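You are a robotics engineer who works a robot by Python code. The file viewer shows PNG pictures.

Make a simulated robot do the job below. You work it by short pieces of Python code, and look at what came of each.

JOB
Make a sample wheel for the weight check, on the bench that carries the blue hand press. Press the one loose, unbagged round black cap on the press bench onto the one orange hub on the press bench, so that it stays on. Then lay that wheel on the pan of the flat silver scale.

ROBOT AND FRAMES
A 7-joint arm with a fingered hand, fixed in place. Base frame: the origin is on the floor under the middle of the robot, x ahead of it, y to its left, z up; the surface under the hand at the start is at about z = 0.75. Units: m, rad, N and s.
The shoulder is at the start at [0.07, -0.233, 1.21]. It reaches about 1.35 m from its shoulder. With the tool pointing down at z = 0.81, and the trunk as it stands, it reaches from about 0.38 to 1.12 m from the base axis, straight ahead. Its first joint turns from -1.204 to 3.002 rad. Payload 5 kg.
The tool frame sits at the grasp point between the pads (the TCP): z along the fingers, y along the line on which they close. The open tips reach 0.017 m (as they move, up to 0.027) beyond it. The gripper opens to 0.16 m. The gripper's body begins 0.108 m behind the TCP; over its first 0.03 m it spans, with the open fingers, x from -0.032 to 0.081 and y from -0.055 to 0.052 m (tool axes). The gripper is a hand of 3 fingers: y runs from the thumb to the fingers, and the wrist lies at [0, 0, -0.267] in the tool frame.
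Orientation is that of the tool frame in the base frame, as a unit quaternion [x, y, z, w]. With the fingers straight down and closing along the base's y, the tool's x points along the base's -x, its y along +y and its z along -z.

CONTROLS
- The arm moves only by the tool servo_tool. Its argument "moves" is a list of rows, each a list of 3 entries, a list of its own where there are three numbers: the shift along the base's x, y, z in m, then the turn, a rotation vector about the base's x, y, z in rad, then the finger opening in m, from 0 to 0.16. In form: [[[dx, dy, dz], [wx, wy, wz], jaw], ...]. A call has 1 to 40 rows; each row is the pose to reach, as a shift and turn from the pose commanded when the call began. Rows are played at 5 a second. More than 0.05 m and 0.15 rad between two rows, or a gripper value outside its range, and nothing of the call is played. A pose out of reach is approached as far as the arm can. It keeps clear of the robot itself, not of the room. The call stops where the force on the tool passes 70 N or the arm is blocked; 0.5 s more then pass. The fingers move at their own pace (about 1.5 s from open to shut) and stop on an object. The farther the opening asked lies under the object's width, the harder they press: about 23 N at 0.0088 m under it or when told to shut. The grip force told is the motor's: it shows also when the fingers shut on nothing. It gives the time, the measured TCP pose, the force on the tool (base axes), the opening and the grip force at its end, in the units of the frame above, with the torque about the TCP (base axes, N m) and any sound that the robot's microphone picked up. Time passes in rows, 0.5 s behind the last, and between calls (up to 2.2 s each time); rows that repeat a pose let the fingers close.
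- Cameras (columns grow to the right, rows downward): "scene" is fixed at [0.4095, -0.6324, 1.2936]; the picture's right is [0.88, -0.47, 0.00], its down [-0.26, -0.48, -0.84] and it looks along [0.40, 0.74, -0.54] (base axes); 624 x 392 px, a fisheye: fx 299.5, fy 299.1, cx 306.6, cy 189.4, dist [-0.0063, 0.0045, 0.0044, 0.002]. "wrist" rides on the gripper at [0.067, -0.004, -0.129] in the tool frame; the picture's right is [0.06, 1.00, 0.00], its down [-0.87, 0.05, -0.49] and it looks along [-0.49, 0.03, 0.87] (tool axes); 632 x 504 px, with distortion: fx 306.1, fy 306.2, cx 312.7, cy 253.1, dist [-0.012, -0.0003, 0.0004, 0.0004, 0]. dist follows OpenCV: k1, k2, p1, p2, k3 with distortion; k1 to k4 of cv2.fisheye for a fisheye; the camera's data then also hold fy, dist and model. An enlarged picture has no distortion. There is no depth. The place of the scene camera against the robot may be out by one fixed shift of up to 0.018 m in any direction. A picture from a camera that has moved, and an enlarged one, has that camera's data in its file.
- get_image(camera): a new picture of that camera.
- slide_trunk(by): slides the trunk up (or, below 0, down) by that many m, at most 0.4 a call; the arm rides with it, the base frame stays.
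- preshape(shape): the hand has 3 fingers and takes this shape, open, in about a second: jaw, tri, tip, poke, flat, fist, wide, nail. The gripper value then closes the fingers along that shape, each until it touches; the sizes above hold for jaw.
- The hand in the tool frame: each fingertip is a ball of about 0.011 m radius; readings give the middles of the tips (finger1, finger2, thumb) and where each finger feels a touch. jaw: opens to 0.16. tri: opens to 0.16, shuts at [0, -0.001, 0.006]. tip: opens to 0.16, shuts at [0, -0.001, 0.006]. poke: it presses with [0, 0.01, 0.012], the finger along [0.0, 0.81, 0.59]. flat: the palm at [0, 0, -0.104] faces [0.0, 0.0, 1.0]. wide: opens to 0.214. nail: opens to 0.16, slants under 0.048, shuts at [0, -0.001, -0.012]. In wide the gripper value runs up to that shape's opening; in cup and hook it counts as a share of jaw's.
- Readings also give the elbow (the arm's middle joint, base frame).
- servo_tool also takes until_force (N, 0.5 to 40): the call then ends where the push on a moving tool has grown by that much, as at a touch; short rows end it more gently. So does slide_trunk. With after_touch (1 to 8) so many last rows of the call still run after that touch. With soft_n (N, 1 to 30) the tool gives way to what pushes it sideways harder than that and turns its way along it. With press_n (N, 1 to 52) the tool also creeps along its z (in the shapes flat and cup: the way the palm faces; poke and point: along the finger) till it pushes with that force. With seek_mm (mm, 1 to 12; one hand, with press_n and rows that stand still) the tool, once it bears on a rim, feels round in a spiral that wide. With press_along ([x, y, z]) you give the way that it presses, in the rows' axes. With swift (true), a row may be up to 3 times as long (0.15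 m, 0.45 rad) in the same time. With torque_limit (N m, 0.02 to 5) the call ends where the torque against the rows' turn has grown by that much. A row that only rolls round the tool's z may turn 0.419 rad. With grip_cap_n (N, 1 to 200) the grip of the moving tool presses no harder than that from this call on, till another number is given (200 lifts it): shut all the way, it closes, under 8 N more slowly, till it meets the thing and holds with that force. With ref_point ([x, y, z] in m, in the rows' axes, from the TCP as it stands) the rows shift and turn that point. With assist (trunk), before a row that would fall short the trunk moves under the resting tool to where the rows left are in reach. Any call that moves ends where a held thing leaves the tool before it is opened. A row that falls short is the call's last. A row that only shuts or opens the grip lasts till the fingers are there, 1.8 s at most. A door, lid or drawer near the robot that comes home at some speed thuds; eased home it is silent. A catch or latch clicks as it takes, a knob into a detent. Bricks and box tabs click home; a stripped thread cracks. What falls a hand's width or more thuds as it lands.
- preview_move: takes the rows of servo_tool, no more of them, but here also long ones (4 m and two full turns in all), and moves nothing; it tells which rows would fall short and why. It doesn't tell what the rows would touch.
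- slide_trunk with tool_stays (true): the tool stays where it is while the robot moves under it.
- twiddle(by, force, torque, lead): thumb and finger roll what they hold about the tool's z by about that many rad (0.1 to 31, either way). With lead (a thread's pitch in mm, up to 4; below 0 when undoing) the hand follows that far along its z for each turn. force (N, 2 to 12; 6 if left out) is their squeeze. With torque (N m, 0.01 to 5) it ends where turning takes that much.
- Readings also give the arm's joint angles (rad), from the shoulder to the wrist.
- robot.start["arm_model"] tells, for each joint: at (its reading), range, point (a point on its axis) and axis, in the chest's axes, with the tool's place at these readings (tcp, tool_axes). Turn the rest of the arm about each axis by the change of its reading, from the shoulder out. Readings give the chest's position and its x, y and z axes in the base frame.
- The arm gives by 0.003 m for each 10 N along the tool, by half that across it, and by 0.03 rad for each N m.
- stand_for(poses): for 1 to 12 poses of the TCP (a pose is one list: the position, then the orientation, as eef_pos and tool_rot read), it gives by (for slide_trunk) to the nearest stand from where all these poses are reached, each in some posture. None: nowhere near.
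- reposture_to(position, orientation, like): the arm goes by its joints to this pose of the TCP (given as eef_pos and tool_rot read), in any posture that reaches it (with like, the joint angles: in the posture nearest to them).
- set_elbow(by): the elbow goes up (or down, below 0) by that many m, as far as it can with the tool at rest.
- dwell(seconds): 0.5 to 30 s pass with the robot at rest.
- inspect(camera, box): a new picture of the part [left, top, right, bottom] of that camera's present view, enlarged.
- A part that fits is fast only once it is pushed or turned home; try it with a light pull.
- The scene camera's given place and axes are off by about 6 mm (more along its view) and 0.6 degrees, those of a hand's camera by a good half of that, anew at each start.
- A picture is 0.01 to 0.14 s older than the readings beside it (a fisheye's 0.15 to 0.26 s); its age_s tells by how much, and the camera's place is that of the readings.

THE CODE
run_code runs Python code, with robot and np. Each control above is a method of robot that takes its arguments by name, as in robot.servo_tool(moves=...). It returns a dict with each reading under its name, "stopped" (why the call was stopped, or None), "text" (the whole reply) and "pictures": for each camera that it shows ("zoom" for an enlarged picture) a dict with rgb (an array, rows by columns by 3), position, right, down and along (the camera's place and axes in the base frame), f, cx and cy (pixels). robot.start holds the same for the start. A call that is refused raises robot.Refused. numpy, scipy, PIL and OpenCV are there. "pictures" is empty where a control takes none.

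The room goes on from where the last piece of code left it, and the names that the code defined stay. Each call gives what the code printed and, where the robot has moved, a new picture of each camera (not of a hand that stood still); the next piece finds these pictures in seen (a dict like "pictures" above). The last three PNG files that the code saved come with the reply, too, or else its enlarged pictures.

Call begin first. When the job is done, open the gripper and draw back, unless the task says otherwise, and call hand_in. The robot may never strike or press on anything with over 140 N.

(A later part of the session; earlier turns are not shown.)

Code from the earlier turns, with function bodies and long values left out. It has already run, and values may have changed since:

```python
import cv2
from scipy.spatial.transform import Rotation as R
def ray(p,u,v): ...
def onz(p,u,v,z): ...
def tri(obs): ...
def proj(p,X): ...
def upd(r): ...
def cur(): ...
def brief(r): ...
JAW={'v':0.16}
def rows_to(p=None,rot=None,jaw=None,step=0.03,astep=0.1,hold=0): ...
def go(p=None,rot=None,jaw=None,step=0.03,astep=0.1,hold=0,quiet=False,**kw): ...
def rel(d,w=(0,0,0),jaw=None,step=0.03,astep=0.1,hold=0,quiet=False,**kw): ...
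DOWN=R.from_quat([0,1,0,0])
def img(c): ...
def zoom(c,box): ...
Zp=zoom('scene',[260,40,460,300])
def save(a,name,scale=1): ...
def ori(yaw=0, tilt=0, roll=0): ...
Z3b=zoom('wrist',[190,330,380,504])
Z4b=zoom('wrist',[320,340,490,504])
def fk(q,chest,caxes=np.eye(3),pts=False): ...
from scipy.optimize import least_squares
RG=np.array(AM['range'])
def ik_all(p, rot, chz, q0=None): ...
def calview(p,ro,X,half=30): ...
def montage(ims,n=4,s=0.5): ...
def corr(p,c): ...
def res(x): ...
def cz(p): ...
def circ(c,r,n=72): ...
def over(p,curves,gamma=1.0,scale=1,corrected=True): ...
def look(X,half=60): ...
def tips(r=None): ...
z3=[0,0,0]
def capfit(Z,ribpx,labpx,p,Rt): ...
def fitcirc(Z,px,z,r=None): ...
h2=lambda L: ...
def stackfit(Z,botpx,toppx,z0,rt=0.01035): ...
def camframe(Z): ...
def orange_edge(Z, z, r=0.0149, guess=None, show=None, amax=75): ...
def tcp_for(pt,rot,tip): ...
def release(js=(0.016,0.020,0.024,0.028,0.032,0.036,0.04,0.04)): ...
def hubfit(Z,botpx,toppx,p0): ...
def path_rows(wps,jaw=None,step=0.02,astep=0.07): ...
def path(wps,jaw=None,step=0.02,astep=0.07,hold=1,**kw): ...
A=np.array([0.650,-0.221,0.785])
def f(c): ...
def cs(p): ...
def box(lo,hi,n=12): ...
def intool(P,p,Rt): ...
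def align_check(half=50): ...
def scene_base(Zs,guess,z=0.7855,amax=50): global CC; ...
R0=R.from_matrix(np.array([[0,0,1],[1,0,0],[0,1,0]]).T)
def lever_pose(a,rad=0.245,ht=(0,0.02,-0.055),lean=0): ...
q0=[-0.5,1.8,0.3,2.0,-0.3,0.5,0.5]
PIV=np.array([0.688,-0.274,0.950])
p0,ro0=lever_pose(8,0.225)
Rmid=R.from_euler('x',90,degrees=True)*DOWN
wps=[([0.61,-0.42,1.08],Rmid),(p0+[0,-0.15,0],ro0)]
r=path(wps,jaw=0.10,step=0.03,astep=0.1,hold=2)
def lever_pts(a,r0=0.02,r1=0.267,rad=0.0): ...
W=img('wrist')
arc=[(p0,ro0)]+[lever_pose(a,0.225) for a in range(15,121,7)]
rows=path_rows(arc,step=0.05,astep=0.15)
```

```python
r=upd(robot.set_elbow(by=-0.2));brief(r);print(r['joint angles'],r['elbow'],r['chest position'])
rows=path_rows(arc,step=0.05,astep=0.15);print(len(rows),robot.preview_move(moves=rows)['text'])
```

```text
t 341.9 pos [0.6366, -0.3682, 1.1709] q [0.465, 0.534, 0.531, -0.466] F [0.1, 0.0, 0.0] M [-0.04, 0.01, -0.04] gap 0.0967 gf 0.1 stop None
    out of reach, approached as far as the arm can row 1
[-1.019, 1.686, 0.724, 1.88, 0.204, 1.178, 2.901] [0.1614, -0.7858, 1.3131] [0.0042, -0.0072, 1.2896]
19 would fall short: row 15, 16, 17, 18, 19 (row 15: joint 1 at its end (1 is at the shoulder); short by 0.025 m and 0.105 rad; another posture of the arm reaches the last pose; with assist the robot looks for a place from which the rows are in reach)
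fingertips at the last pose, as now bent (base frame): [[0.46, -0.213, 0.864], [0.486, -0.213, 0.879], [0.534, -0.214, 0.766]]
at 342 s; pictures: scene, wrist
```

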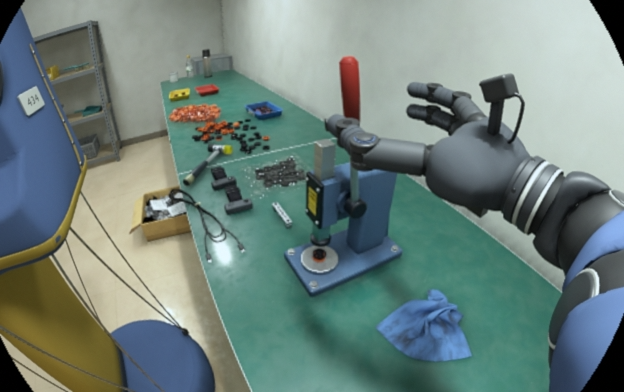

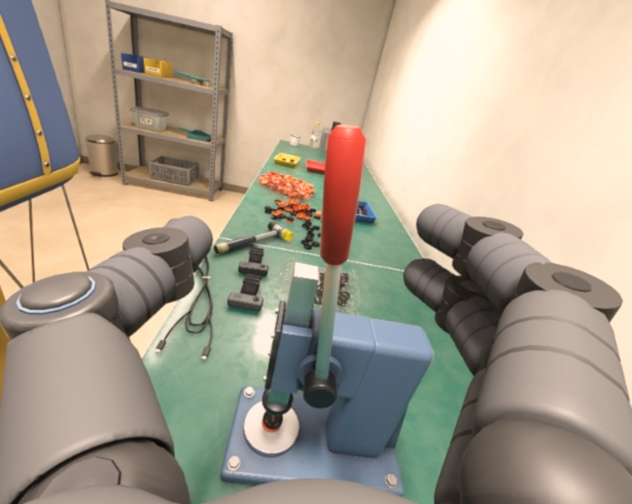

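```python
def track(poses,chz,q):
    q=np.array(q,float);out=[]
    for p,ro in poses:
        qp=q.copy()
        def f(x):
            pp,rr=fk(x,[0.004,-0.007,chz]);mg=np.minimum(x-RG[:,0],RG[:,1]-x)
            return np.r_[100*(pp-p),30*(rr*ro.inv()).as_rotvec(),0.05*(x-qp),np.maximum(0,0.3-mg)*0.5]
        q=least_squares(f,q).x;out.append(q)
    return np.array(out)
arc2=[lever_pose(a,0.225) for a in range(8,121,8)]
for chz in (1.10,1.18,1.29):
    for q in (r['joint angles'],[0.56,1.11,-0.4,1.96,-0.68,0.87,2.70]):
        Q=track(arc2,chz,q);mg=np.minimum(Q-RG[:,0],RG[:,1]-Q)
        print(chz,'margins',mg.min(0).round(2),'maxstep',np.abs(np.diff(Q,axis=0)).max().round(2),'\n   ',Q[0].round(2),Q[11].round(2),fk(Q[0],[0.004,-0.007,chz],pts=True)[2][3],fk(Q[11],[0.004,-0.007,chz],pts=True)[2][3])
```

```text
1.1 margins [ 0.13  0.54  1.62  0.15  0.75  1.11 -0.19] maxstep 0.36 
    [-0.94  1.79  0.95  2.05  0.22  0.89  3.2 ] [-0.85  1.52  0.43  2.31 -0.06  0.86  1.  ] [ 0.2074 -0.7752  1.1783] [ 0.0835 -0.7965  1.0705]
1.1 margins [1.03 1.17 2.12 0.16 0.3  1.21 0.24] maxstep 0.23 
    [ 0.7   0.83  0.05  2.01 -1.17  0.75  2.76] [-0.1   0.79  0.37  2.29 -1.17  0.78  0.83] [ 0.3448 -0.6502  0.8398] [ 0.0663 -0.6444  0.7159]
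1.18 margins [-0.12  0.38  1.8   0.19  0.49  1.12 -0.08] maxstep 0.35 
    [-0.94  1.82  0.77  2.06  0.29  0.89  3.08] [-0.92  1.86  0.06  2.23  0.45  0.85  0.96] [ 0.2166 -0.7726  1.259 ] [ 0.2205 -0.7724  1.2526]
1.18 margins [0.97 1.19 2.18 0.21 0.3  1.18 0.29] maxstep 0.22 
    [ 0.55  1.04 -0.15  2.04 -0.83  0.83  2.71] [-0.19  0.81  0.26  2.2  -1.16  0.76  0.62] [ 0.255  -0.7166  0.9574] [ 0.037  -0.6491  0.8023]
1.29 margins [-0.41  0.25  2.04  0.28  0.29  1.13  0.04] maxstep 0.21 
    [-0.98  1.91  0.52  2.03  0.48  0.88  2.96] [-1.32  2.16  0.05  2.07  0.93  0.8   0.97] [ 0.2598 -0.7567  1.3832] [ 0.3827 -0.7006  1.3367]
1.29 margins [1.07 1.11 1.79 0.28 0.86 1.09 0.42] maxstep 0.21 
    [ 0.46  1.16 -0.37  2.02 -0.6   0.86  2.58] [-0.    1.31 -0.6   2.09 -0.33  0.88  0.59] [ 0.2082 -0.7449  1.0983] [ 0.101  -0.7729  1.13  ]
at 342 s; pictures: none, as the robot has not moved
```

```python
ps,rs=lever_pose(20,0.225);ps=np.array([0.62,-0.52,1.15])
r=path([(ps,rs)],step=0.03)
qa=np.array(r['joint angles']);qb=track([(ps,rs)]*3,1.29,[0.46,1.16,-0.37,2.02,-0.6,0.86,2.58])[-1];print(qa,qb)
for t in np.linspace(0,1,7):
    p,ro,P=fk(qa+(qb-qa)*t,r['chest position'],pts=True);print(round(t,2),p,'elbow',P[3],'wrist',P[5])
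```

```text
t 343.9 pos [0.6223, -0.5203, 1.1475] q [0.405, 0.578, 0.58, -0.406] F [-0.4, -0.2, -0.2] M [0.01, -0.01, -0.01] gap 0.0967 gf 0.0 stop None
    joints allow a turn about the tool's z of [0.349, -6.283]
[-0.913  1.602  0.607  1.653  0.22   1.466  2.705] [ 0.4294  1.5185 -0.5766  1.6291 -0.4291  1.476   2.2204]
0.0 [ 0.6191 -0.5167  1.1581] elbow [ 0.119  -0.7973  1.2951] wrist [ 0.6188 -0.7834  1.1601]
0.17 [ 0.618  -0.5253  1.1576] elbow [ 0.1116 -0.7979  1.2928] wrist [ 0.6139 -0.7919  1.1611]
0.33 [ 0.6169 -0.531   1.156 ] elbow [ 0.1065 -0.7982  1.2879] wrist [ 0.6102 -0.7976  1.1597]
0.5 [ 0.6163 -0.5335  1.1539] elbow [ 0.1045 -0.7982  1.2815] wrist [ 0.6087 -0.8001  1.1568]
0.67 [ 0.6165 -0.5326  1.152 ] elbow [ 0.106  -0.7979  1.2744] wrist [ 0.6097 -0.7992  1.1535]
0.83 [ 0.6175 -0.5285  1.1509] elbow [ 0.1108 -0.7974  1.2681] wrist [ 0.6133 -0.7952  1.1513]
1.0 [ 0.6191 -0.5219  1.1513] elbow [ 0.1188 -0.7965  1.2635] wrist [ 0.6191 -0.7886  1.1513]
at 344 s; pictures: scene, wrist
```

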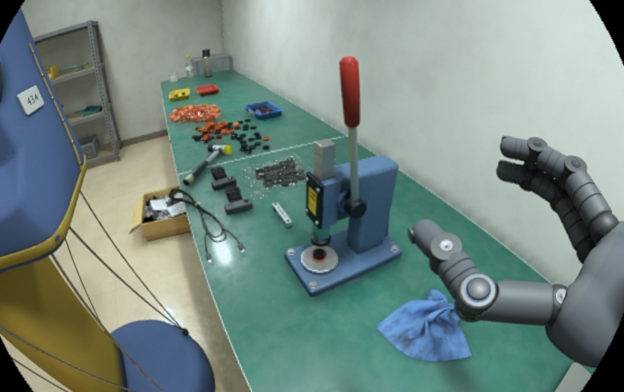

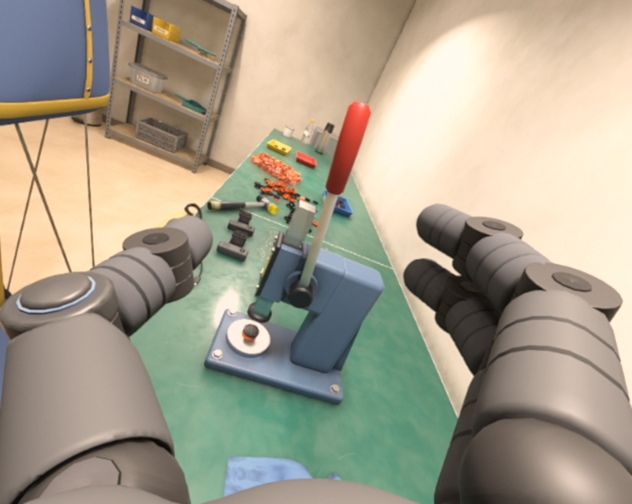

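```python
r=upd(robot.reposture_to(position=list(map(float,ps)),orientation=list(map(float,rs.as_quat())),like=list(map(float,qb))));brief(r);print(r['joint angles'],r['elbow'])
r=path([(p0+[0,-0.12,0],ro0)],step=0.025,hold=2);print(r['joint angles'],r['elbow'])
rows=path_rows(arc,step=0.05,astep=0.15);print(len(rows),robot.preview_move(moves=rows)['text'])
```

```text
t 351.0 pos [0.6232, -0.5202, 1.149] q [0.404, 0.579, 0.58, -0.407] F [0.5, 0.2, -1.7] M [0.19, -0.01, -0.02] gap 0.0967 gf 0.1 stop None
[-1.014, 1.585, 0.787, 1.662, 0.059, 1.471, 2.621] [0.1177, -0.7929, 1.2665]
t 353.2 pos [0.6341, -0.34, 1.1712] q [0.466, 0.532, 0.534, -0.464] F [0.0, 0.0, 0.5] M [0.0, -0.01, -0.05] gap 0.0967 gf 0.0 stop None
    mean force [0.0, 0.5, 0.31]
    joints allow a turn about the tool's z of [0.0, -6.283]
[-0.955, 1.7, 0.674, 1.932, 0.22, 1.115, 2.923] [0.1654, -0.7894, 1.3067]
19 would fall short: row 15, 16, 17, 18, 19 (row 15: joint 1 at its end (1 is at the shoulder); short by 0.009 m and 0.035 rad; another posture of the arm reaches the last pose; with assist the robot looks for a place from which the rows are in reach)
fingertips at the last pose, as now bent (base frame): [[0.46, -0.212, 0.864], [0.486, -0.212, 0.879], [0.534, -0.213, 0.766]]
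at 353 s; pictures: scene, wrist
```

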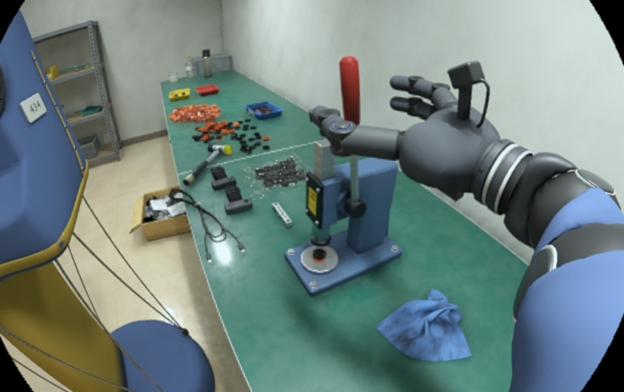

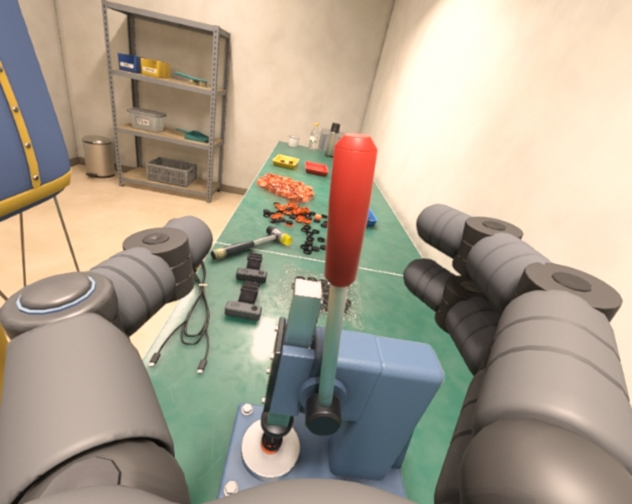

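```python
p0,ro0=lever_pose(8,0.225,ht=(0,0.010,-0.055))
r=path([(p0,ro0)],step=0.008,hold=2,until_force=4)
r=upd(robot.servo_tool(moves=[[z3,z3,j] for j in (0.08,0.06,0.04,0.03,0.02,0.01,0.004,0.004,0.004)],grip_cap_n=10));JAW['v']=0.004;brief(r);print(r['fingertips'])
Zs=zoom('scene',[290,30,450,190])
```

```text
t 358.7 pos [0.6456, -0.2173, 1.1717] q [0.464, 0.535, 0.534, -0.462] F [0.4, -0.5, 0.9] M [0.04, 0.0, 0.01] gap 0.0967 gf 0.2 stop None
    mean force [0.15, 0.01, 0.51]
    joints allow a turn about the tool's z of [0.0, -6.109]
t 364.3 pos [0.6456, -0.2173, 1.1717] q [0.464, 0.535, 0.534, -0.462] F [0.8, 0.0, -0.1] M [0.05, -0.01, 0.02] gap 0.0032 gf 0.1 stop None
    mean force [-0.01, -0.04, 0.03]
    joints allow a turn about the tool's z of [0.0, -6.109]
[[0.015, 0.0122, 0.0063], [-0.0158, 0.0131, 0.0052], [0.0011, -0.0137, 0.0044]]
at 364 s; pictures: scene, wrist, 446_zoom.png
```

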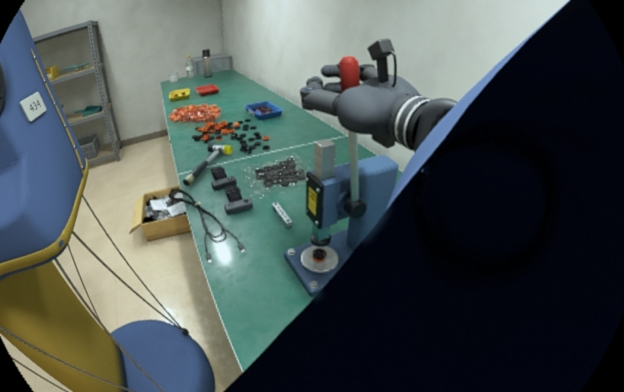

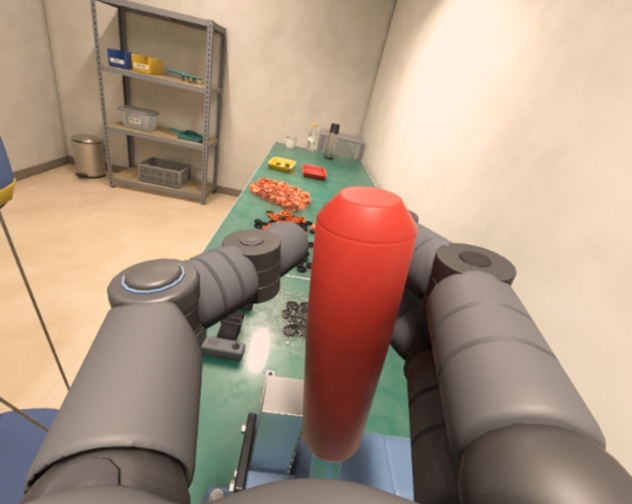

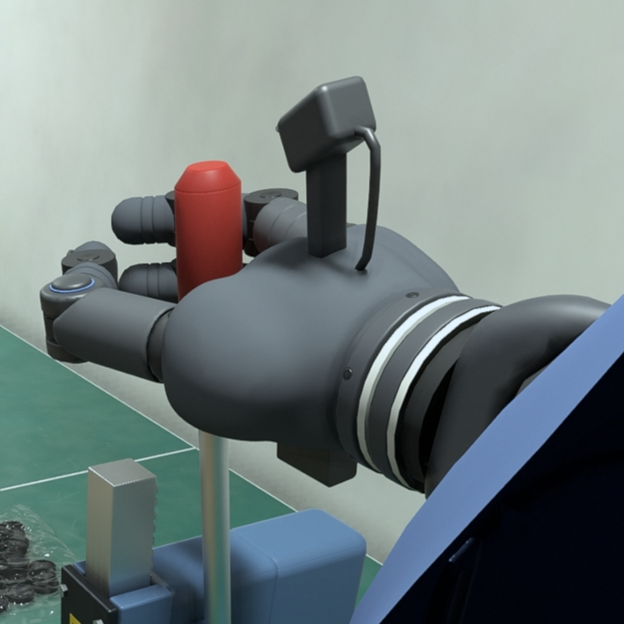

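```python
HT=(0,0.010,-0.055)
LA={'a':8.0}
def pull(a1,da=2.5,hold=2,**kw):
    a0=LA['a'];n=max(1,int(np.ceil(abs(a1-a0)/da)))
    pa,ra=lever_pose(a0,0.225,HT);rows=[]
    for i in range(1,n+1):
        p,ro=lever_pose(a0+(a1-a0)*i/n,0.225,HT)
        rows.append([list(map(float,p-pa)),list(map(float,(ro*ra.inv()).as_rotvec())),float(JAW['v'])])
    rows+=[rows[-1]]*hold
    pv=robot.preview_move(moves=rows)['text']
    if not pv.startswith('every'): print('NOT MOVED',pv);return None
    r=upd(robot.servo_tool(moves=rows,**kw));brief(r)
    p,Rt=cur();h=p+Rt.apply(HT)-PIV;am=np.degrees(np.arctan2(-h[0],h[2]))
    LA['a']=a1 if not r['stopped'] else am
    print('hand angle',am,'rad',np.hypot(h[0],h[2]),'y',h[1],r['fingertips'],r['joint angles'])
    return r
r=pull(35,until_force=15,grip_cap_n=200)
Zs=zoom('scene',[260,130,400,290])
```

```text
t 369.1 pos [0.551, -0.2167, 1.1289] q [0.328, 0.627, 0.626, -0.327] F [0.4, 0.7, 0.9] M [-0.01, 0.05, 0.07] gap 0.0036 gf 0.0 stop None
    mean force [0.54, 0.41, -0.18]
    touch [[0.0167, 0.0341, -0.0582], None, None]
    joints allow a turn about the tool's z of [0.698, -5.411]
hand angle 34.892581989729266 rad 0.225197292353054 y 0.0023060929367955674 [[0.015, 0.0122, 0.0063], [-0.0158, 0.0131, 0.0052], [0.0011, -0.0137, 0.0044]] [-0.836, 1.751, 0.408, 2.204, 0.239, 0.848, 2.29]
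at 369 s; pictures: scene, wrist, 450_zoom.png
```

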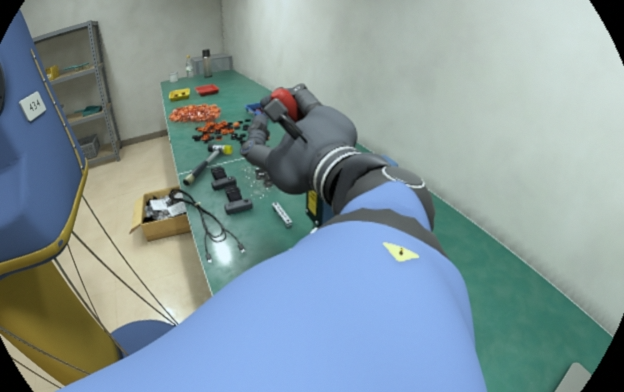

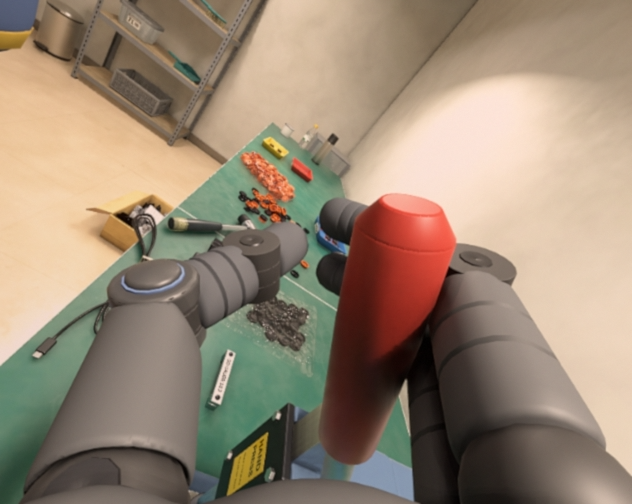

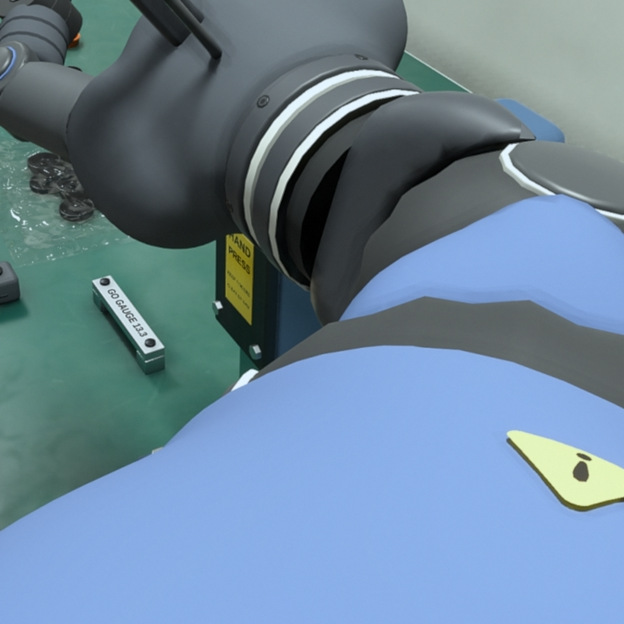

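```python
r=pull(60,until_force=10)
r=upd(robot.slide_trunk(by=-0.17,tool_stays=True));brief(r);print(r['joint angles'],r['elbow'],r['chest position'])
pa,ra=lever_pose(60,0.225,HT)
rows=path_rows([lever_pose(a,0.225,HT) for a in range(66,133,6)],step=0.05,astep=0.15);print(len(rows),robot.preview_move(moves=rows)['text'])
Zs=zoom('scene',[260,160,380,290])
```

```text
t 373.6 pos [0.4878, -0.2173, 1.0539] q [0.183, 0.684, 0.682, -0.184] F [0.4, -0.1, 0.6] M [-0.05, 0.03, 0.0] gap 0.0035 gf 0.2 stop None
    mean force [-0.18, -0.13, 0.46]
    touch [[0.0162, 0.0358, -0.0571], None, None]
    joints allow a turn about the tool's z of [1.396, -4.712]
hand angle 59.987200668599506 rad 0.2252799201910236 y 0.001731254842176344 [[0.015, 0.0122, 0.0063], [-0.0158, 0.0131, 0.0052], [0.0011, -0.0137, 0.0044]] [-0.834, 1.684, 0.257, 2.258, 0.152, 0.845, 1.63]
t 376.7 pos [0.488, -0.2175, 1.054] q [0.183, 0.684, 0.682, -0.184] F [0.5, -0.4, 0.2] M [-0.03, 0.05, 0.02] gap 0.0035 gf 0.2 stop None
    touch [[0.0163, 0.0348, -0.0569], None, None]
[-0.503, 1.445, 0.49, 2.354, -0.18, 0.841, 1.95] [0.0761, -0.7913, 1.048] [0.0013, -0.0069, 1.1075]
12 every row is in reach
fingertips at the last pose, as now bent (base frame): [[0.507, -0.213, 0.791], [0.53, -0.214, 0.811], [0.537, -0.214, 0.781]]
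at 377 s; pictures: scene, wrist, 456_zoom.png
```

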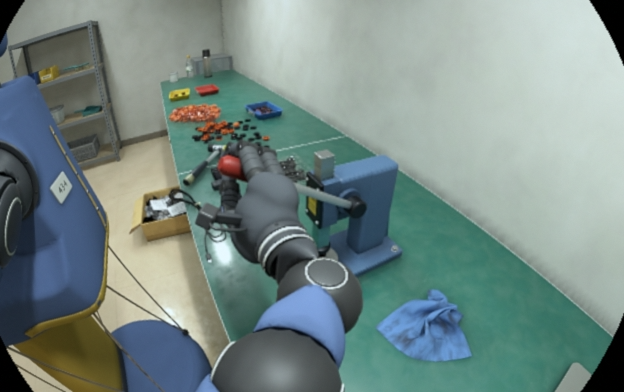

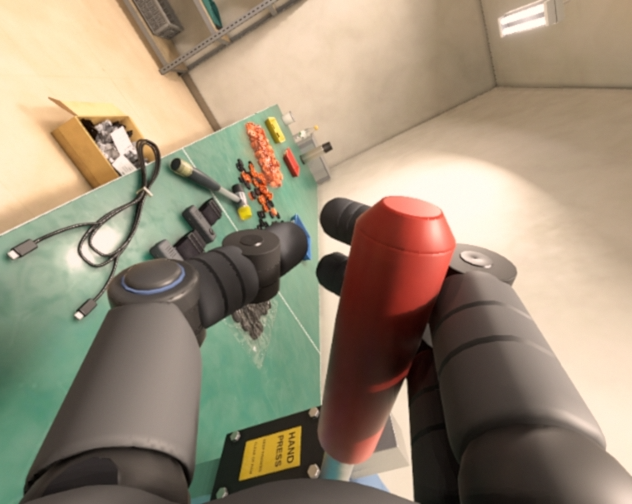

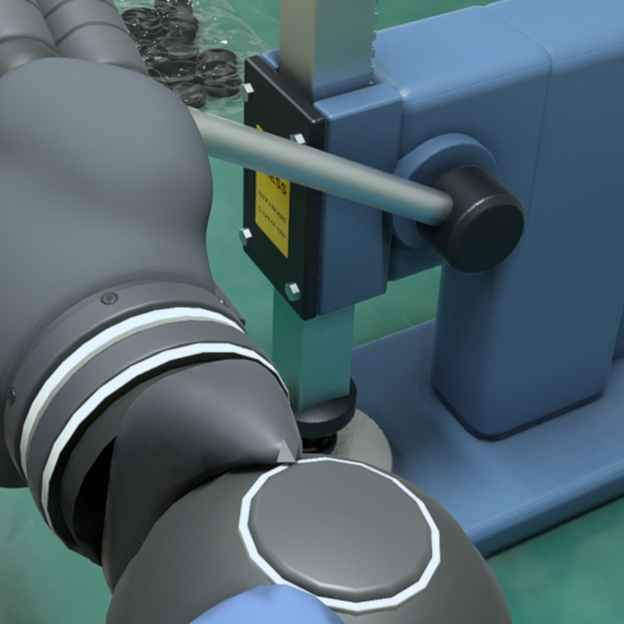

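```python
def ramtop():
    Z=zoom('scene',[295,125,355,185]);return Z
Zr1=ramtop()
def hz(Z,u,v,xy):
    o,d=ray(cs(Z),u,v);t=((np.array(xy)-o[:2])@d[:2])/(d[:2]@d[:2]);return o+t*d
print('start top',hz(Zp,213,272,A[:2]))
save(Zr1['rgb'],'a.png')
r=pull(110,da=2,hold=0,until_force=4)
Zs=zoom('scene',[270,190,370,290]);save(Zs['rgb'],'b.png')
```

```text
start top [ 0.6506 -0.2214  1.0623]
t 384.9 pos [0.4745, -0.2187, 0.8776] q [-0.107, 0.701, 0.697, 0.107] F [-2.2, -2.0, 4.8] M [-0.19, 0.05, -0.07] gap 0.0027 gf 0.1 stop stopped in row 25: the force on the tool changed by as much as was asked; the commanded pose now lies on the row's line, as far along as the tool got
    touch [[0.0163, 0.0361, -0.0576], None, None]
    joints allow a turn about the tool's z of [2.269, -3.84]
    heard snap
    stopped in row 25 the force on the tool changed by as much as was asked; the commanded pose now lies on the row's line, as far along as the tool got
hand angle 106.11219352791595 rad 0.22539183727747275 y 0.00035679386626247256 [[0.015, 0.0122, 0.0073], [-0.0158, 0.0131, 0.0052], [0.0011, -0.0137, 0.0044]] [-0.737, 1.649, 0.168, 2.279, 0.101, 0.838, 0.773]
at 385 s; pictures: scene, wrist, a.png, b.png
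```

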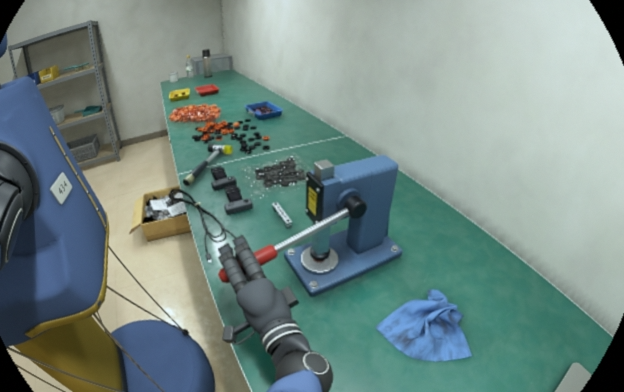

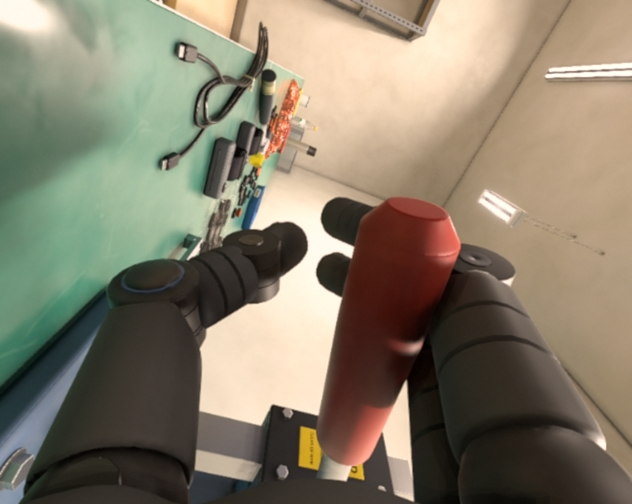

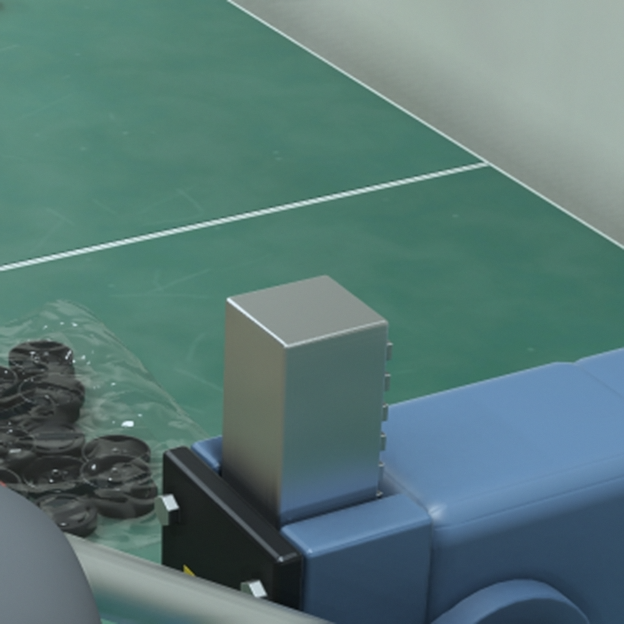

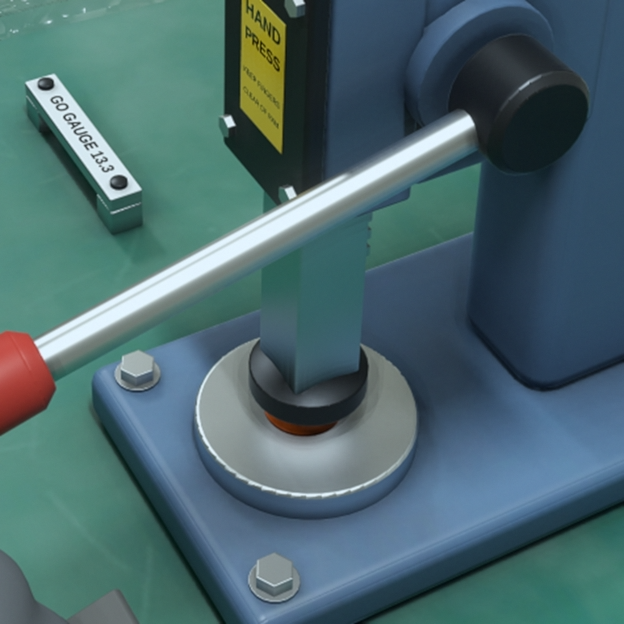

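```python
def shift(Za,Zb,box):
    a=cv2.cvtColor(Za['rgb'],cv2.COLOR_RGB2GRAY).astype(np.float32);b=cv2.cvtColor(Zb['rgb'],cv2.COLOR_RGB2GRAY).astype(np.float32)
    x0,y0,x1,y1=box;t=a[y0:y1,x0:x1];m=cv2.matchTemplate(b[y0-20:y1+20,x0-6:x1+6],t,cv2.TM_CCOEFF_NORMED)
    j,i=np.unravel_index(m.argmax(),m.shape);c=m[j-1:j+2,i]
    return j-20+0.5*(c[0]-c[2])/(c[0]-2*c[1]+c[2])
r=upd(robot.dwell(seconds=0.8));brief(r)
Zr2=ramtop();save(Zr2['rgb'],'a.png')
print('at 60',hz(Zr1,307,310,A[:2]))
r=pull(LA['a']+0.7,da=0.25,hold=3,until_force=3.5)
Zr3=ramtop()
uv=proj(cs(Zr2),[[0.65,-0.221,1.020],[0.65,-0.221,1.019]]);print(uv)
u,v=uv[0].astype(int);print('mm',shift(Zr2,Zr3,(u-90,v-45,u+90,v+45))/(uv[1,1]-uv[0,1]))
```

```text
t 385.7 pos [0.4743, -0.219, 0.8776] q [-0.109, 0.702, 0.695, 0.109] F [0.2, -0.3, 5.1] M [-0.26, 0.14, -0.01] gap 0.0034 gf 0.1 stop None
    mean force [-0.39, -0.78, 4.81]
    touch [[0.0157, 0.0361, -0.0567], None, None]
at 60 [ 0.651  -0.2216  1.0416]
t 387.1 pos [0.4757, -0.2174, 0.8744] q [-0.113, 0.7, 0.696, 0.113] F [-1.3, -0.4, 6.6] M [-0.32, 0.15, 0.0] gap 0.0039 gf 0.2 stop None
    mean force [-0.94, -0.87, 6.08]
    touch [[0.0167, 0.0369, -0.0576], None, None]
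    joints allow a turn about the tool's z of [2.269, -3.84]
hand angle 106.9799074994431 rad 0.22532747717600757 y 0.0016567226092400467 [[0.0153, 0.0127, 0.0061], [-0.0158, 0.0131, 0.0052], [0.0011, -0.0137, 0.0044]] [-0.75, 1.663, 0.168, 2.274, 0.122, 0.84, 0.756]
[[298.3201 395.5727]
 [298.1619 399.4551]]
mm 0.162180268850718
at 387 s; pictures: scene, wrist, a.png
```

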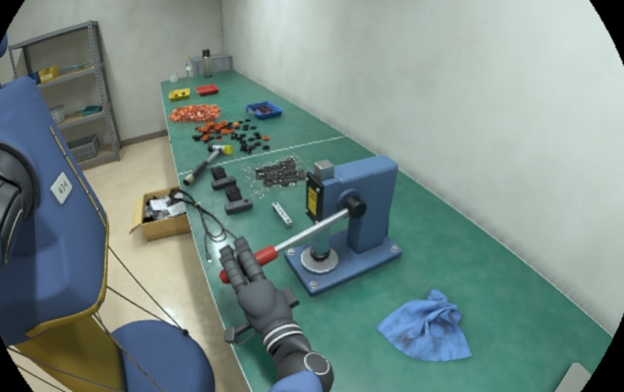

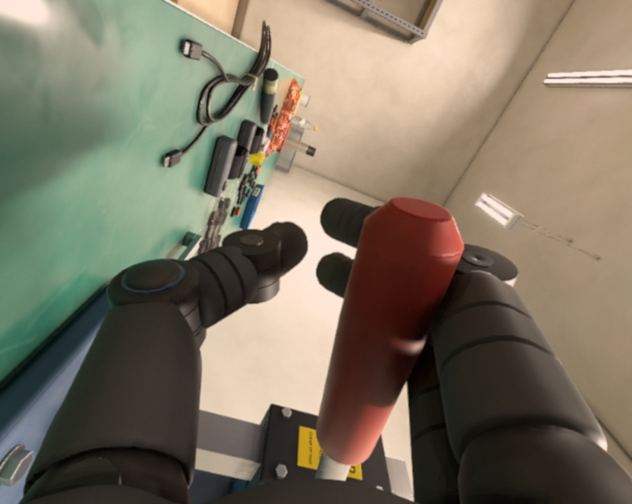

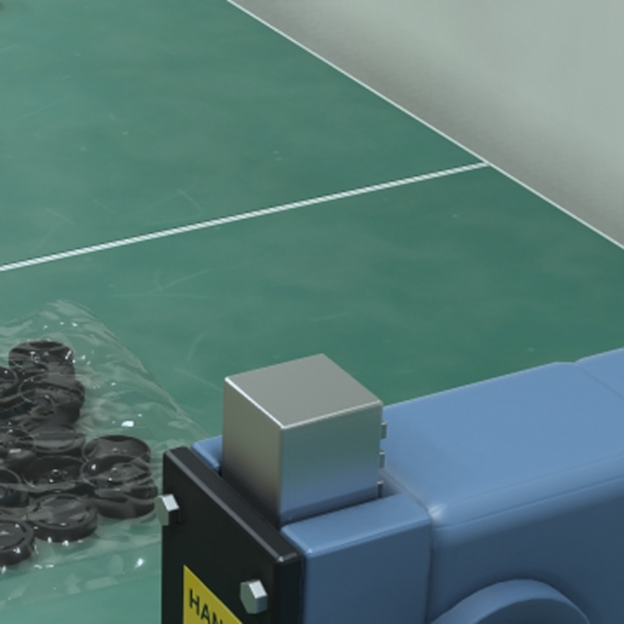

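```python
def step_press(da=0.8):
    r=pull(LA['a']+da,da=0.27,hold=4,until_force=4)
    Z=ramtop();print('RAM mm',shift(Zr2,Z,(u-90,v-45,u+90,v+45))/(uv[1,1]-uv[0,1]),'F',r.get('mean force'),r.get('heard'))
    return r
for i in range(3):
    r=step_press()
    F=np.linalg.norm(r.get('mean force') or r['wrist_force'])
    if F>9.5 or r.get('heard'): break
```

```text
t 388.7 pos [0.4761, -0.2183, 0.8725] q [-0.117, 0.701, 0.694, 0.117] F [0.0, -0.9, 8.6] M [-0.51, 0.19, -0.02] gap 0.0041 gf 0.1 stop None
    mean force [-1.39, -1.39, 9.05]
    touch [[0.0152, 0.0372, -0.0575], None, None]
    joints allow a turn about the tool's z of [2.269, -3.84]
hand angle 107.41327386473343 rad 0.22559163215064487 y 0.0008003033740997534 [[0.0153, 0.0127, 0.0061], [-0.0158, 0.0131, 0.0052], [0.0011, -0.0137, 0.0044]] [-0.761, 1.674, 0.168, 2.271, 0.133, 0.838, 0.744]
RAM mm 0.3999094102000762 F [-1.39, -1.39, 9.05] None
t 390.3 pos [0.4766, -0.2177, 0.8701] q [-0.124, 0.701, 0.691, 0.124] F [-2.2, -1.5, 10.6] M [-0.55, 0.2, -0.1] gap 0.0035 gf 0.1 stop None
    mean force [-2.02, -1.69, 10.43]
    touch [[0.0158, 0.0369, -0.0576], None, None]
    joints allow a turn about the tool's z of [2.269, -3.84]
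    heard thud
hand angle 107.97491235817441 rad 0.22602159657466156 y 0.001444752979590569 [[0.0149, 0.0121, 0.0064], [-0.0158, 0.0131, 0.0052], [0.0011, -0.0137, 0.0044]] [-0.768, 1.682, 0.166, 2.269, 0.141, 0.834, 0.723]
RAM mm 0.7454476995761391 F [-2.02, -1.69, 10.43] thud
at 390 s; pictures: scene, wrist, 471_zoom.png, 474_zoom.png
```

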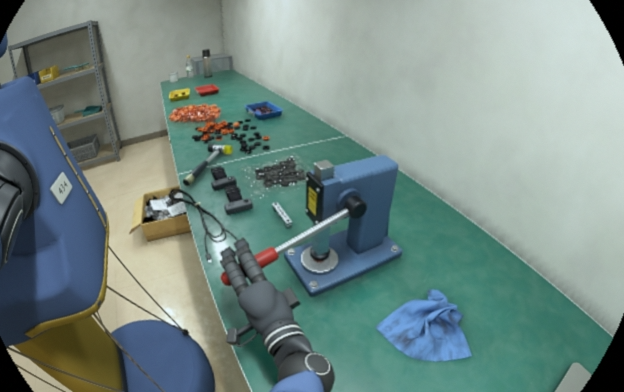

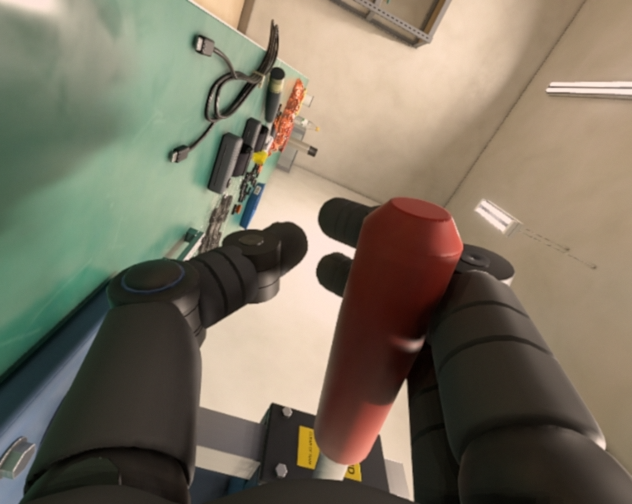

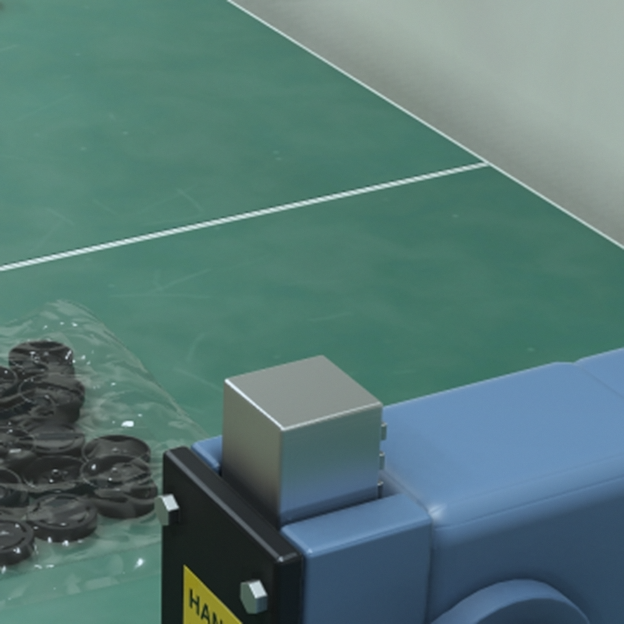

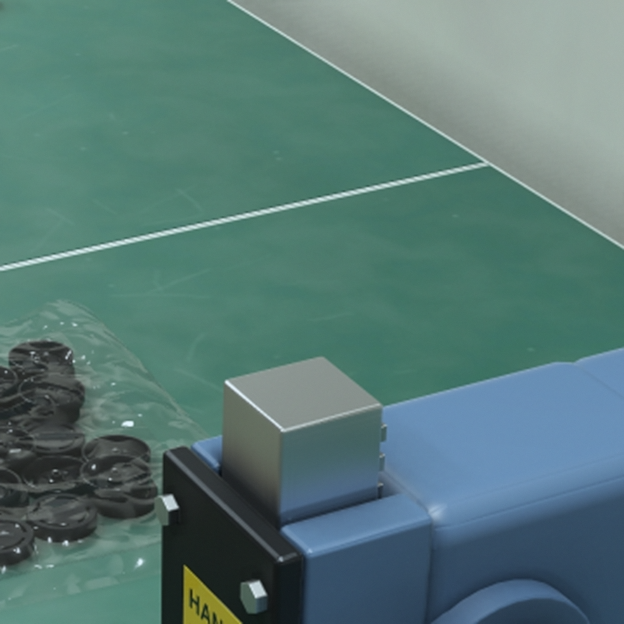

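```python
r=step_press(0.55)
Zs=zoom('scene',[285,220,355,290])
```

```text
t 391.9 pos [0.4765, -0.2167, 0.8685] q [-0.125, 0.701, 0.691, 0.125] F [-2.9, -3.9, 9.1] M [-0.45, 0.22, -0.06] gap 0.0042 gf 0.1 stop None
    mean force [-2.54, -3.19, 10.25]
    touch [[0.0156, 0.0373, -0.0574], None, None]
    joints allow a turn about the tool's z of [2.269, -3.84]
hand angle 108.3521469515044 rad 0.2266443087964834 y 0.0024446809021209104 [[0.0149, 0.0121, 0.0064], [-0.0158, 0.0131, 0.0052], [0.0011, -0.0137, 0.0044]] [-0.785, 1.693, 0.171, 2.265, 0.159, 0.834, 0.721]
RAM mm 0.9323196498894578 F [-2.54, -3.19, 10.25] None
at 392 s; pictures: scene, wrist, 478_zoom.png, 479_zoom.png
```

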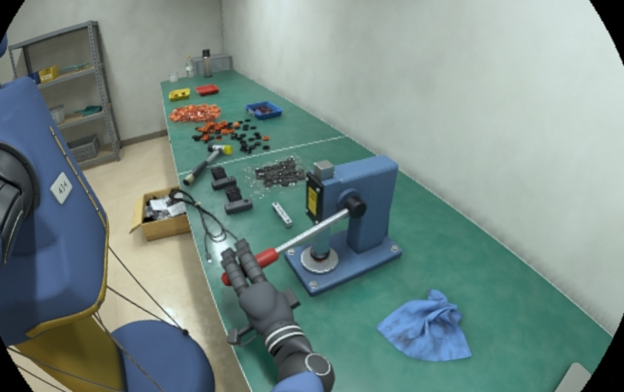

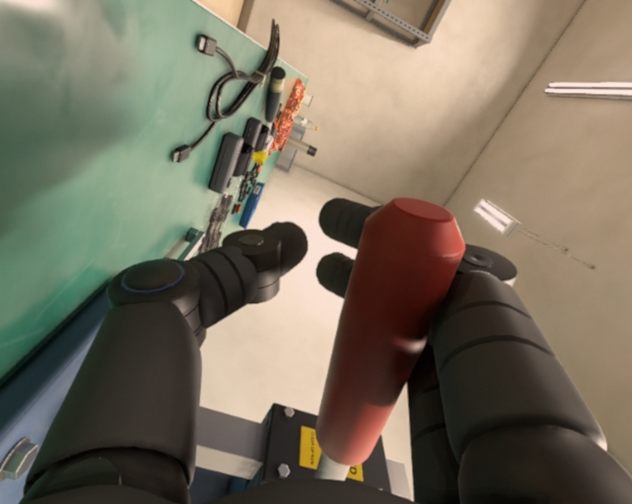

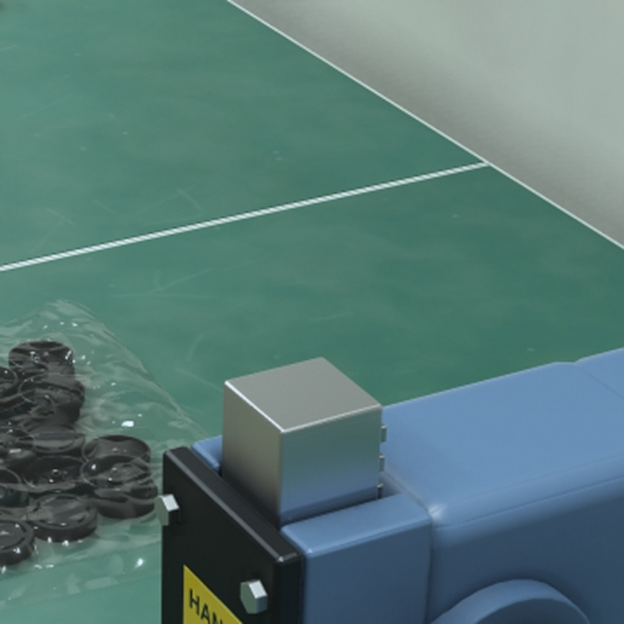

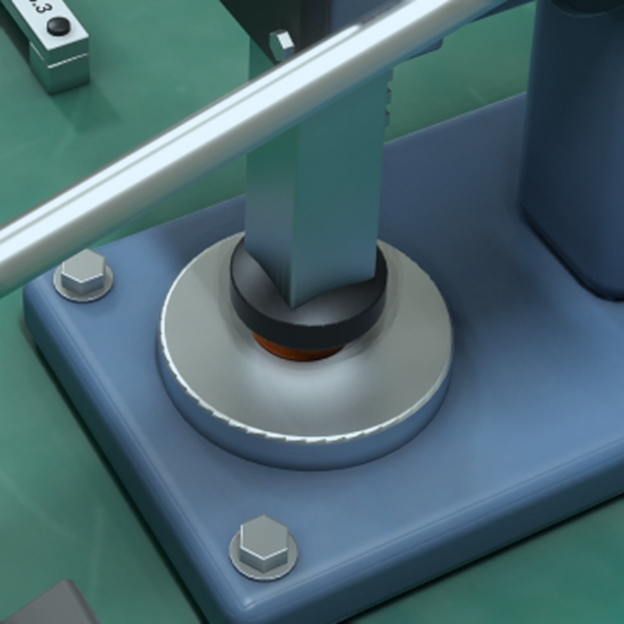

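```python
for i in range(4):
    r=step_press(0.55)
    F=np.linalg.norm(np.array(r.get('mean force') or r['wrist_force'])[[0,2]])
    if F>12.3 or r.get('heard'): break
```

```text
t 393.5 pos [0.4791, -0.2173, 0.8664] q [-0.129, 0.701, 0.69, 0.13] F [-3.5, -3.0, 9.3] M [-0.49, 0.2, -0.08] gap 0.0037 gf 0.1 stop None
    mean force [-2.77, -2.96, 10.66]
    touch [[0.0158, 0.0371, -0.0585], None, None]
    joints allow a turn about the tool's z of [2.269, -3.84]
hand angle 109.04704654362466 rad 0.22505324367605248 y 0.001862141049026933 [[0.0149, 0.0121, 0.0064], [-0.0158, 0.0131, 0.0052], [0.0011, -0.0137, 0.0044]] [-0.791, 1.698, 0.171, 2.264, 0.166, 0.834, 0.709]
RAM mm 1.0801438947422461 F [-2.77, -2.96, 10.66] None
t 395.4 pos [0.4802, -0.2175, 0.8636] q [-0.133, 0.699, 0.69, 0.136] F [-2.6, -3.3, 10.8] M [-0.51, 0.24, -0.06] gap 0.0036 gf 0.1 stop None
    mean force [-3.16, -3.2, 10.44]
    touch [[0.0162, 0.0378, -0.0576], None, None]
    joints allow a turn about the tool's z of [2.269, -3.84]
hand angle 109.84650508321883 rad 0.22527494065601272 y 0.0016379078136771197 [[0.0149, 0.0121, 0.0064], [-0.0158, 0.0131, 0.0052], [0.0011, -0.0137, 0.0044]] [-0.81, 1.709, 0.176, 2.26, 0.187, 0.833, 0.695]
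RAM mm 1.4414852228831645 F [-3.16, -3.2, 10.44] None
t 397.2 pos [0.4795, -0.2182, 0.8619] q [-0.138, 0.699, 0.688, 0.139] F [-1.6, -4.5, 10.8] M [-0.51, 0.24, -0.02] gap 0.0035 gf 0.0 stop None
    mean force [-2.02, -3.18, 10.64]
    touch [[0.016, 0.0369, -0.058], None, None]
    joints allow a turn about the tool's z of [2.269, -3.84]
hand angle 110.15933879273707 rad 0.22645777757846522 y 0.0009619997800681679 [[0.0146, 0.0131, 0.0071], [-0.0158, 0.0131, 0.0052], [0.0011, -0.0137, 0.0044]] [-0.819, 1.716, 0.178, 2.257, 0.194, 0.833, 0.684]
RAM mm 1.6193400905129538 F [-2.02, -3.18, 10.64] None
t 398.8 pos [0.4808, -0.2156, 0.8601] q [-0.138, 0.698, 0.689, 0.14] F [-2.4, -4.1, 11.2] M [-0.55, 0.28, -0.05] gap 0.0036 gf 0.0 stop None
    mean force [-3.09, -4.36, 11.67]
    touch [[0.0161, 0.0364, -0.0575], None, None]
    joints allow a turn about the tool's z of [2.269, -3.665]
hand angle 110.7373647788254 rad 0.22598427376242075 y 0.003534988191718935 [[0.0153, 0.013, 0.006], [-0.0158, 0.0131, 0.0052], [0.0011, -0.0137, 0.0044]] [-0.834, 1.724, 0.183, 2.253, 0.208, 0.834, 0.682]
RAM mm 1.8028003756083537 F [-3.09, -4.36, 11.67] None
at 399 s; pictures: scene, wrist, 486_zoom.png, 489_zoom.png, 492_zoom.png
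```

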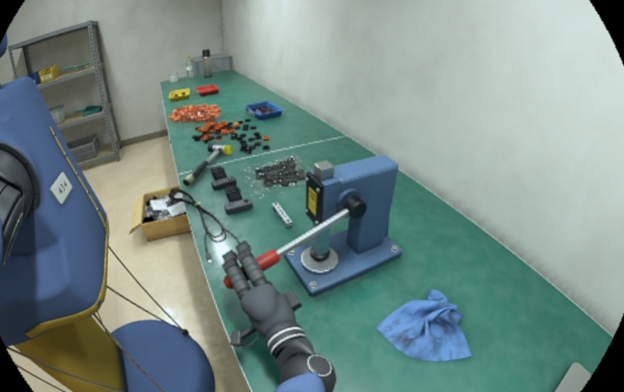

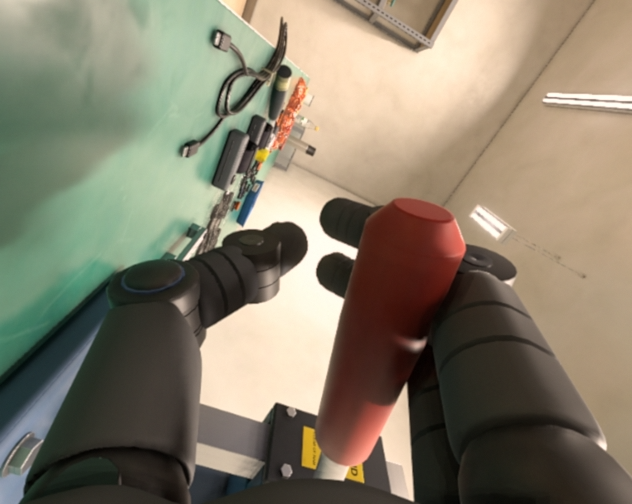

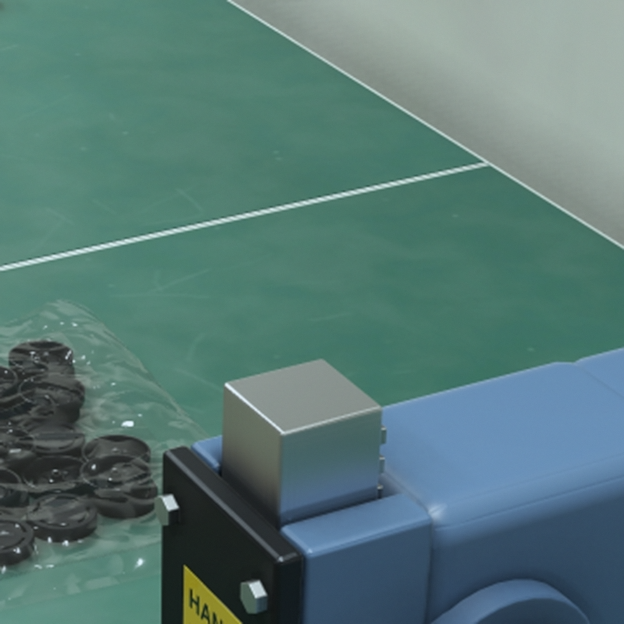

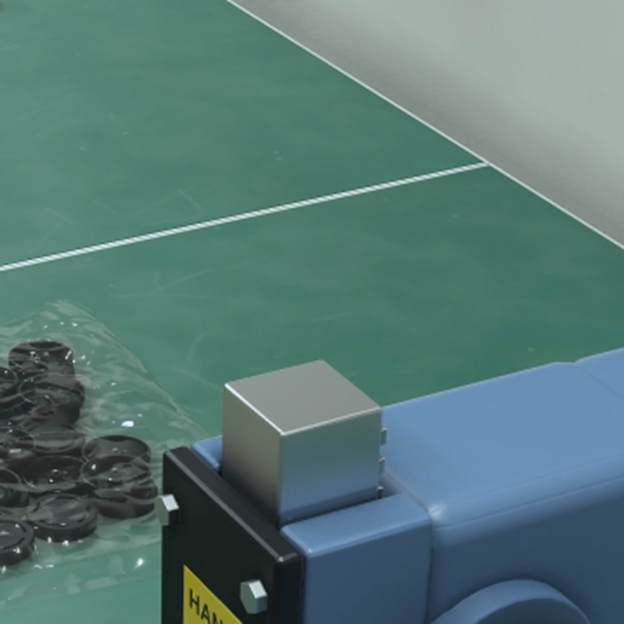

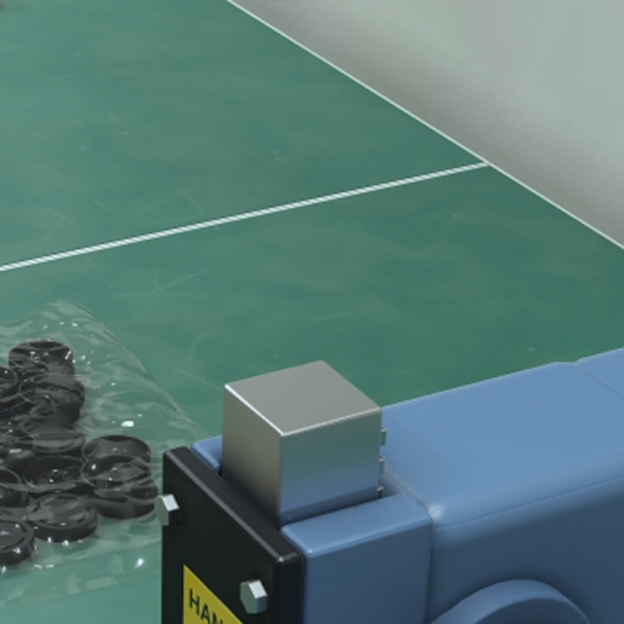

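```python
for i in range(2):
    r=step_press(0.55)
    F=np.linalg.norm(np.array(r.get('mean force') or r['wrist_force'])[[0,2]])
    if F>13.2 or r.get('heard'): break
```

```text
t 400.3 pos [0.4812, -0.2159, 0.8602] q [-0.14, 0.703, 0.683, 0.14] F [-4.6, -3.8, 9.9] M [-0.43, 0.16, -0.12] gap 0.0036 gf 0.1 stop stopped in row 5: the force on the tool changed by as much as was asked; the commanded pose now lies on the row's line, as far along as the tool got
    mean force [-5.41, -4.74, 15.58]
    touch [[0.0155, 0.0374, -0.0579], None, None]
    joints allow a turn about the tool's z of [2.269, -3.665]
    stopped in row 5 the force on the tool changed by as much as was asked; the commanded pose now lies on the row's line, as far along as the tool got
hand angle 110.54232226540195 rad 0.22531636286548778 y 0.003399230521513197 [[0.0145, 0.0122, 0.0063], [-0.0158, 0.0131, 0.0052], [0.0011, -0.0137, 0.0044]] [-0.803, 1.717, 0.169, 2.258, 0.178, 0.824, 0.672]
RAM mm 1.7712603077757627 F [-5.41, -4.74, 15.58] None
at 400 s; pictures: scene, wrist, 496_zoom.png
```

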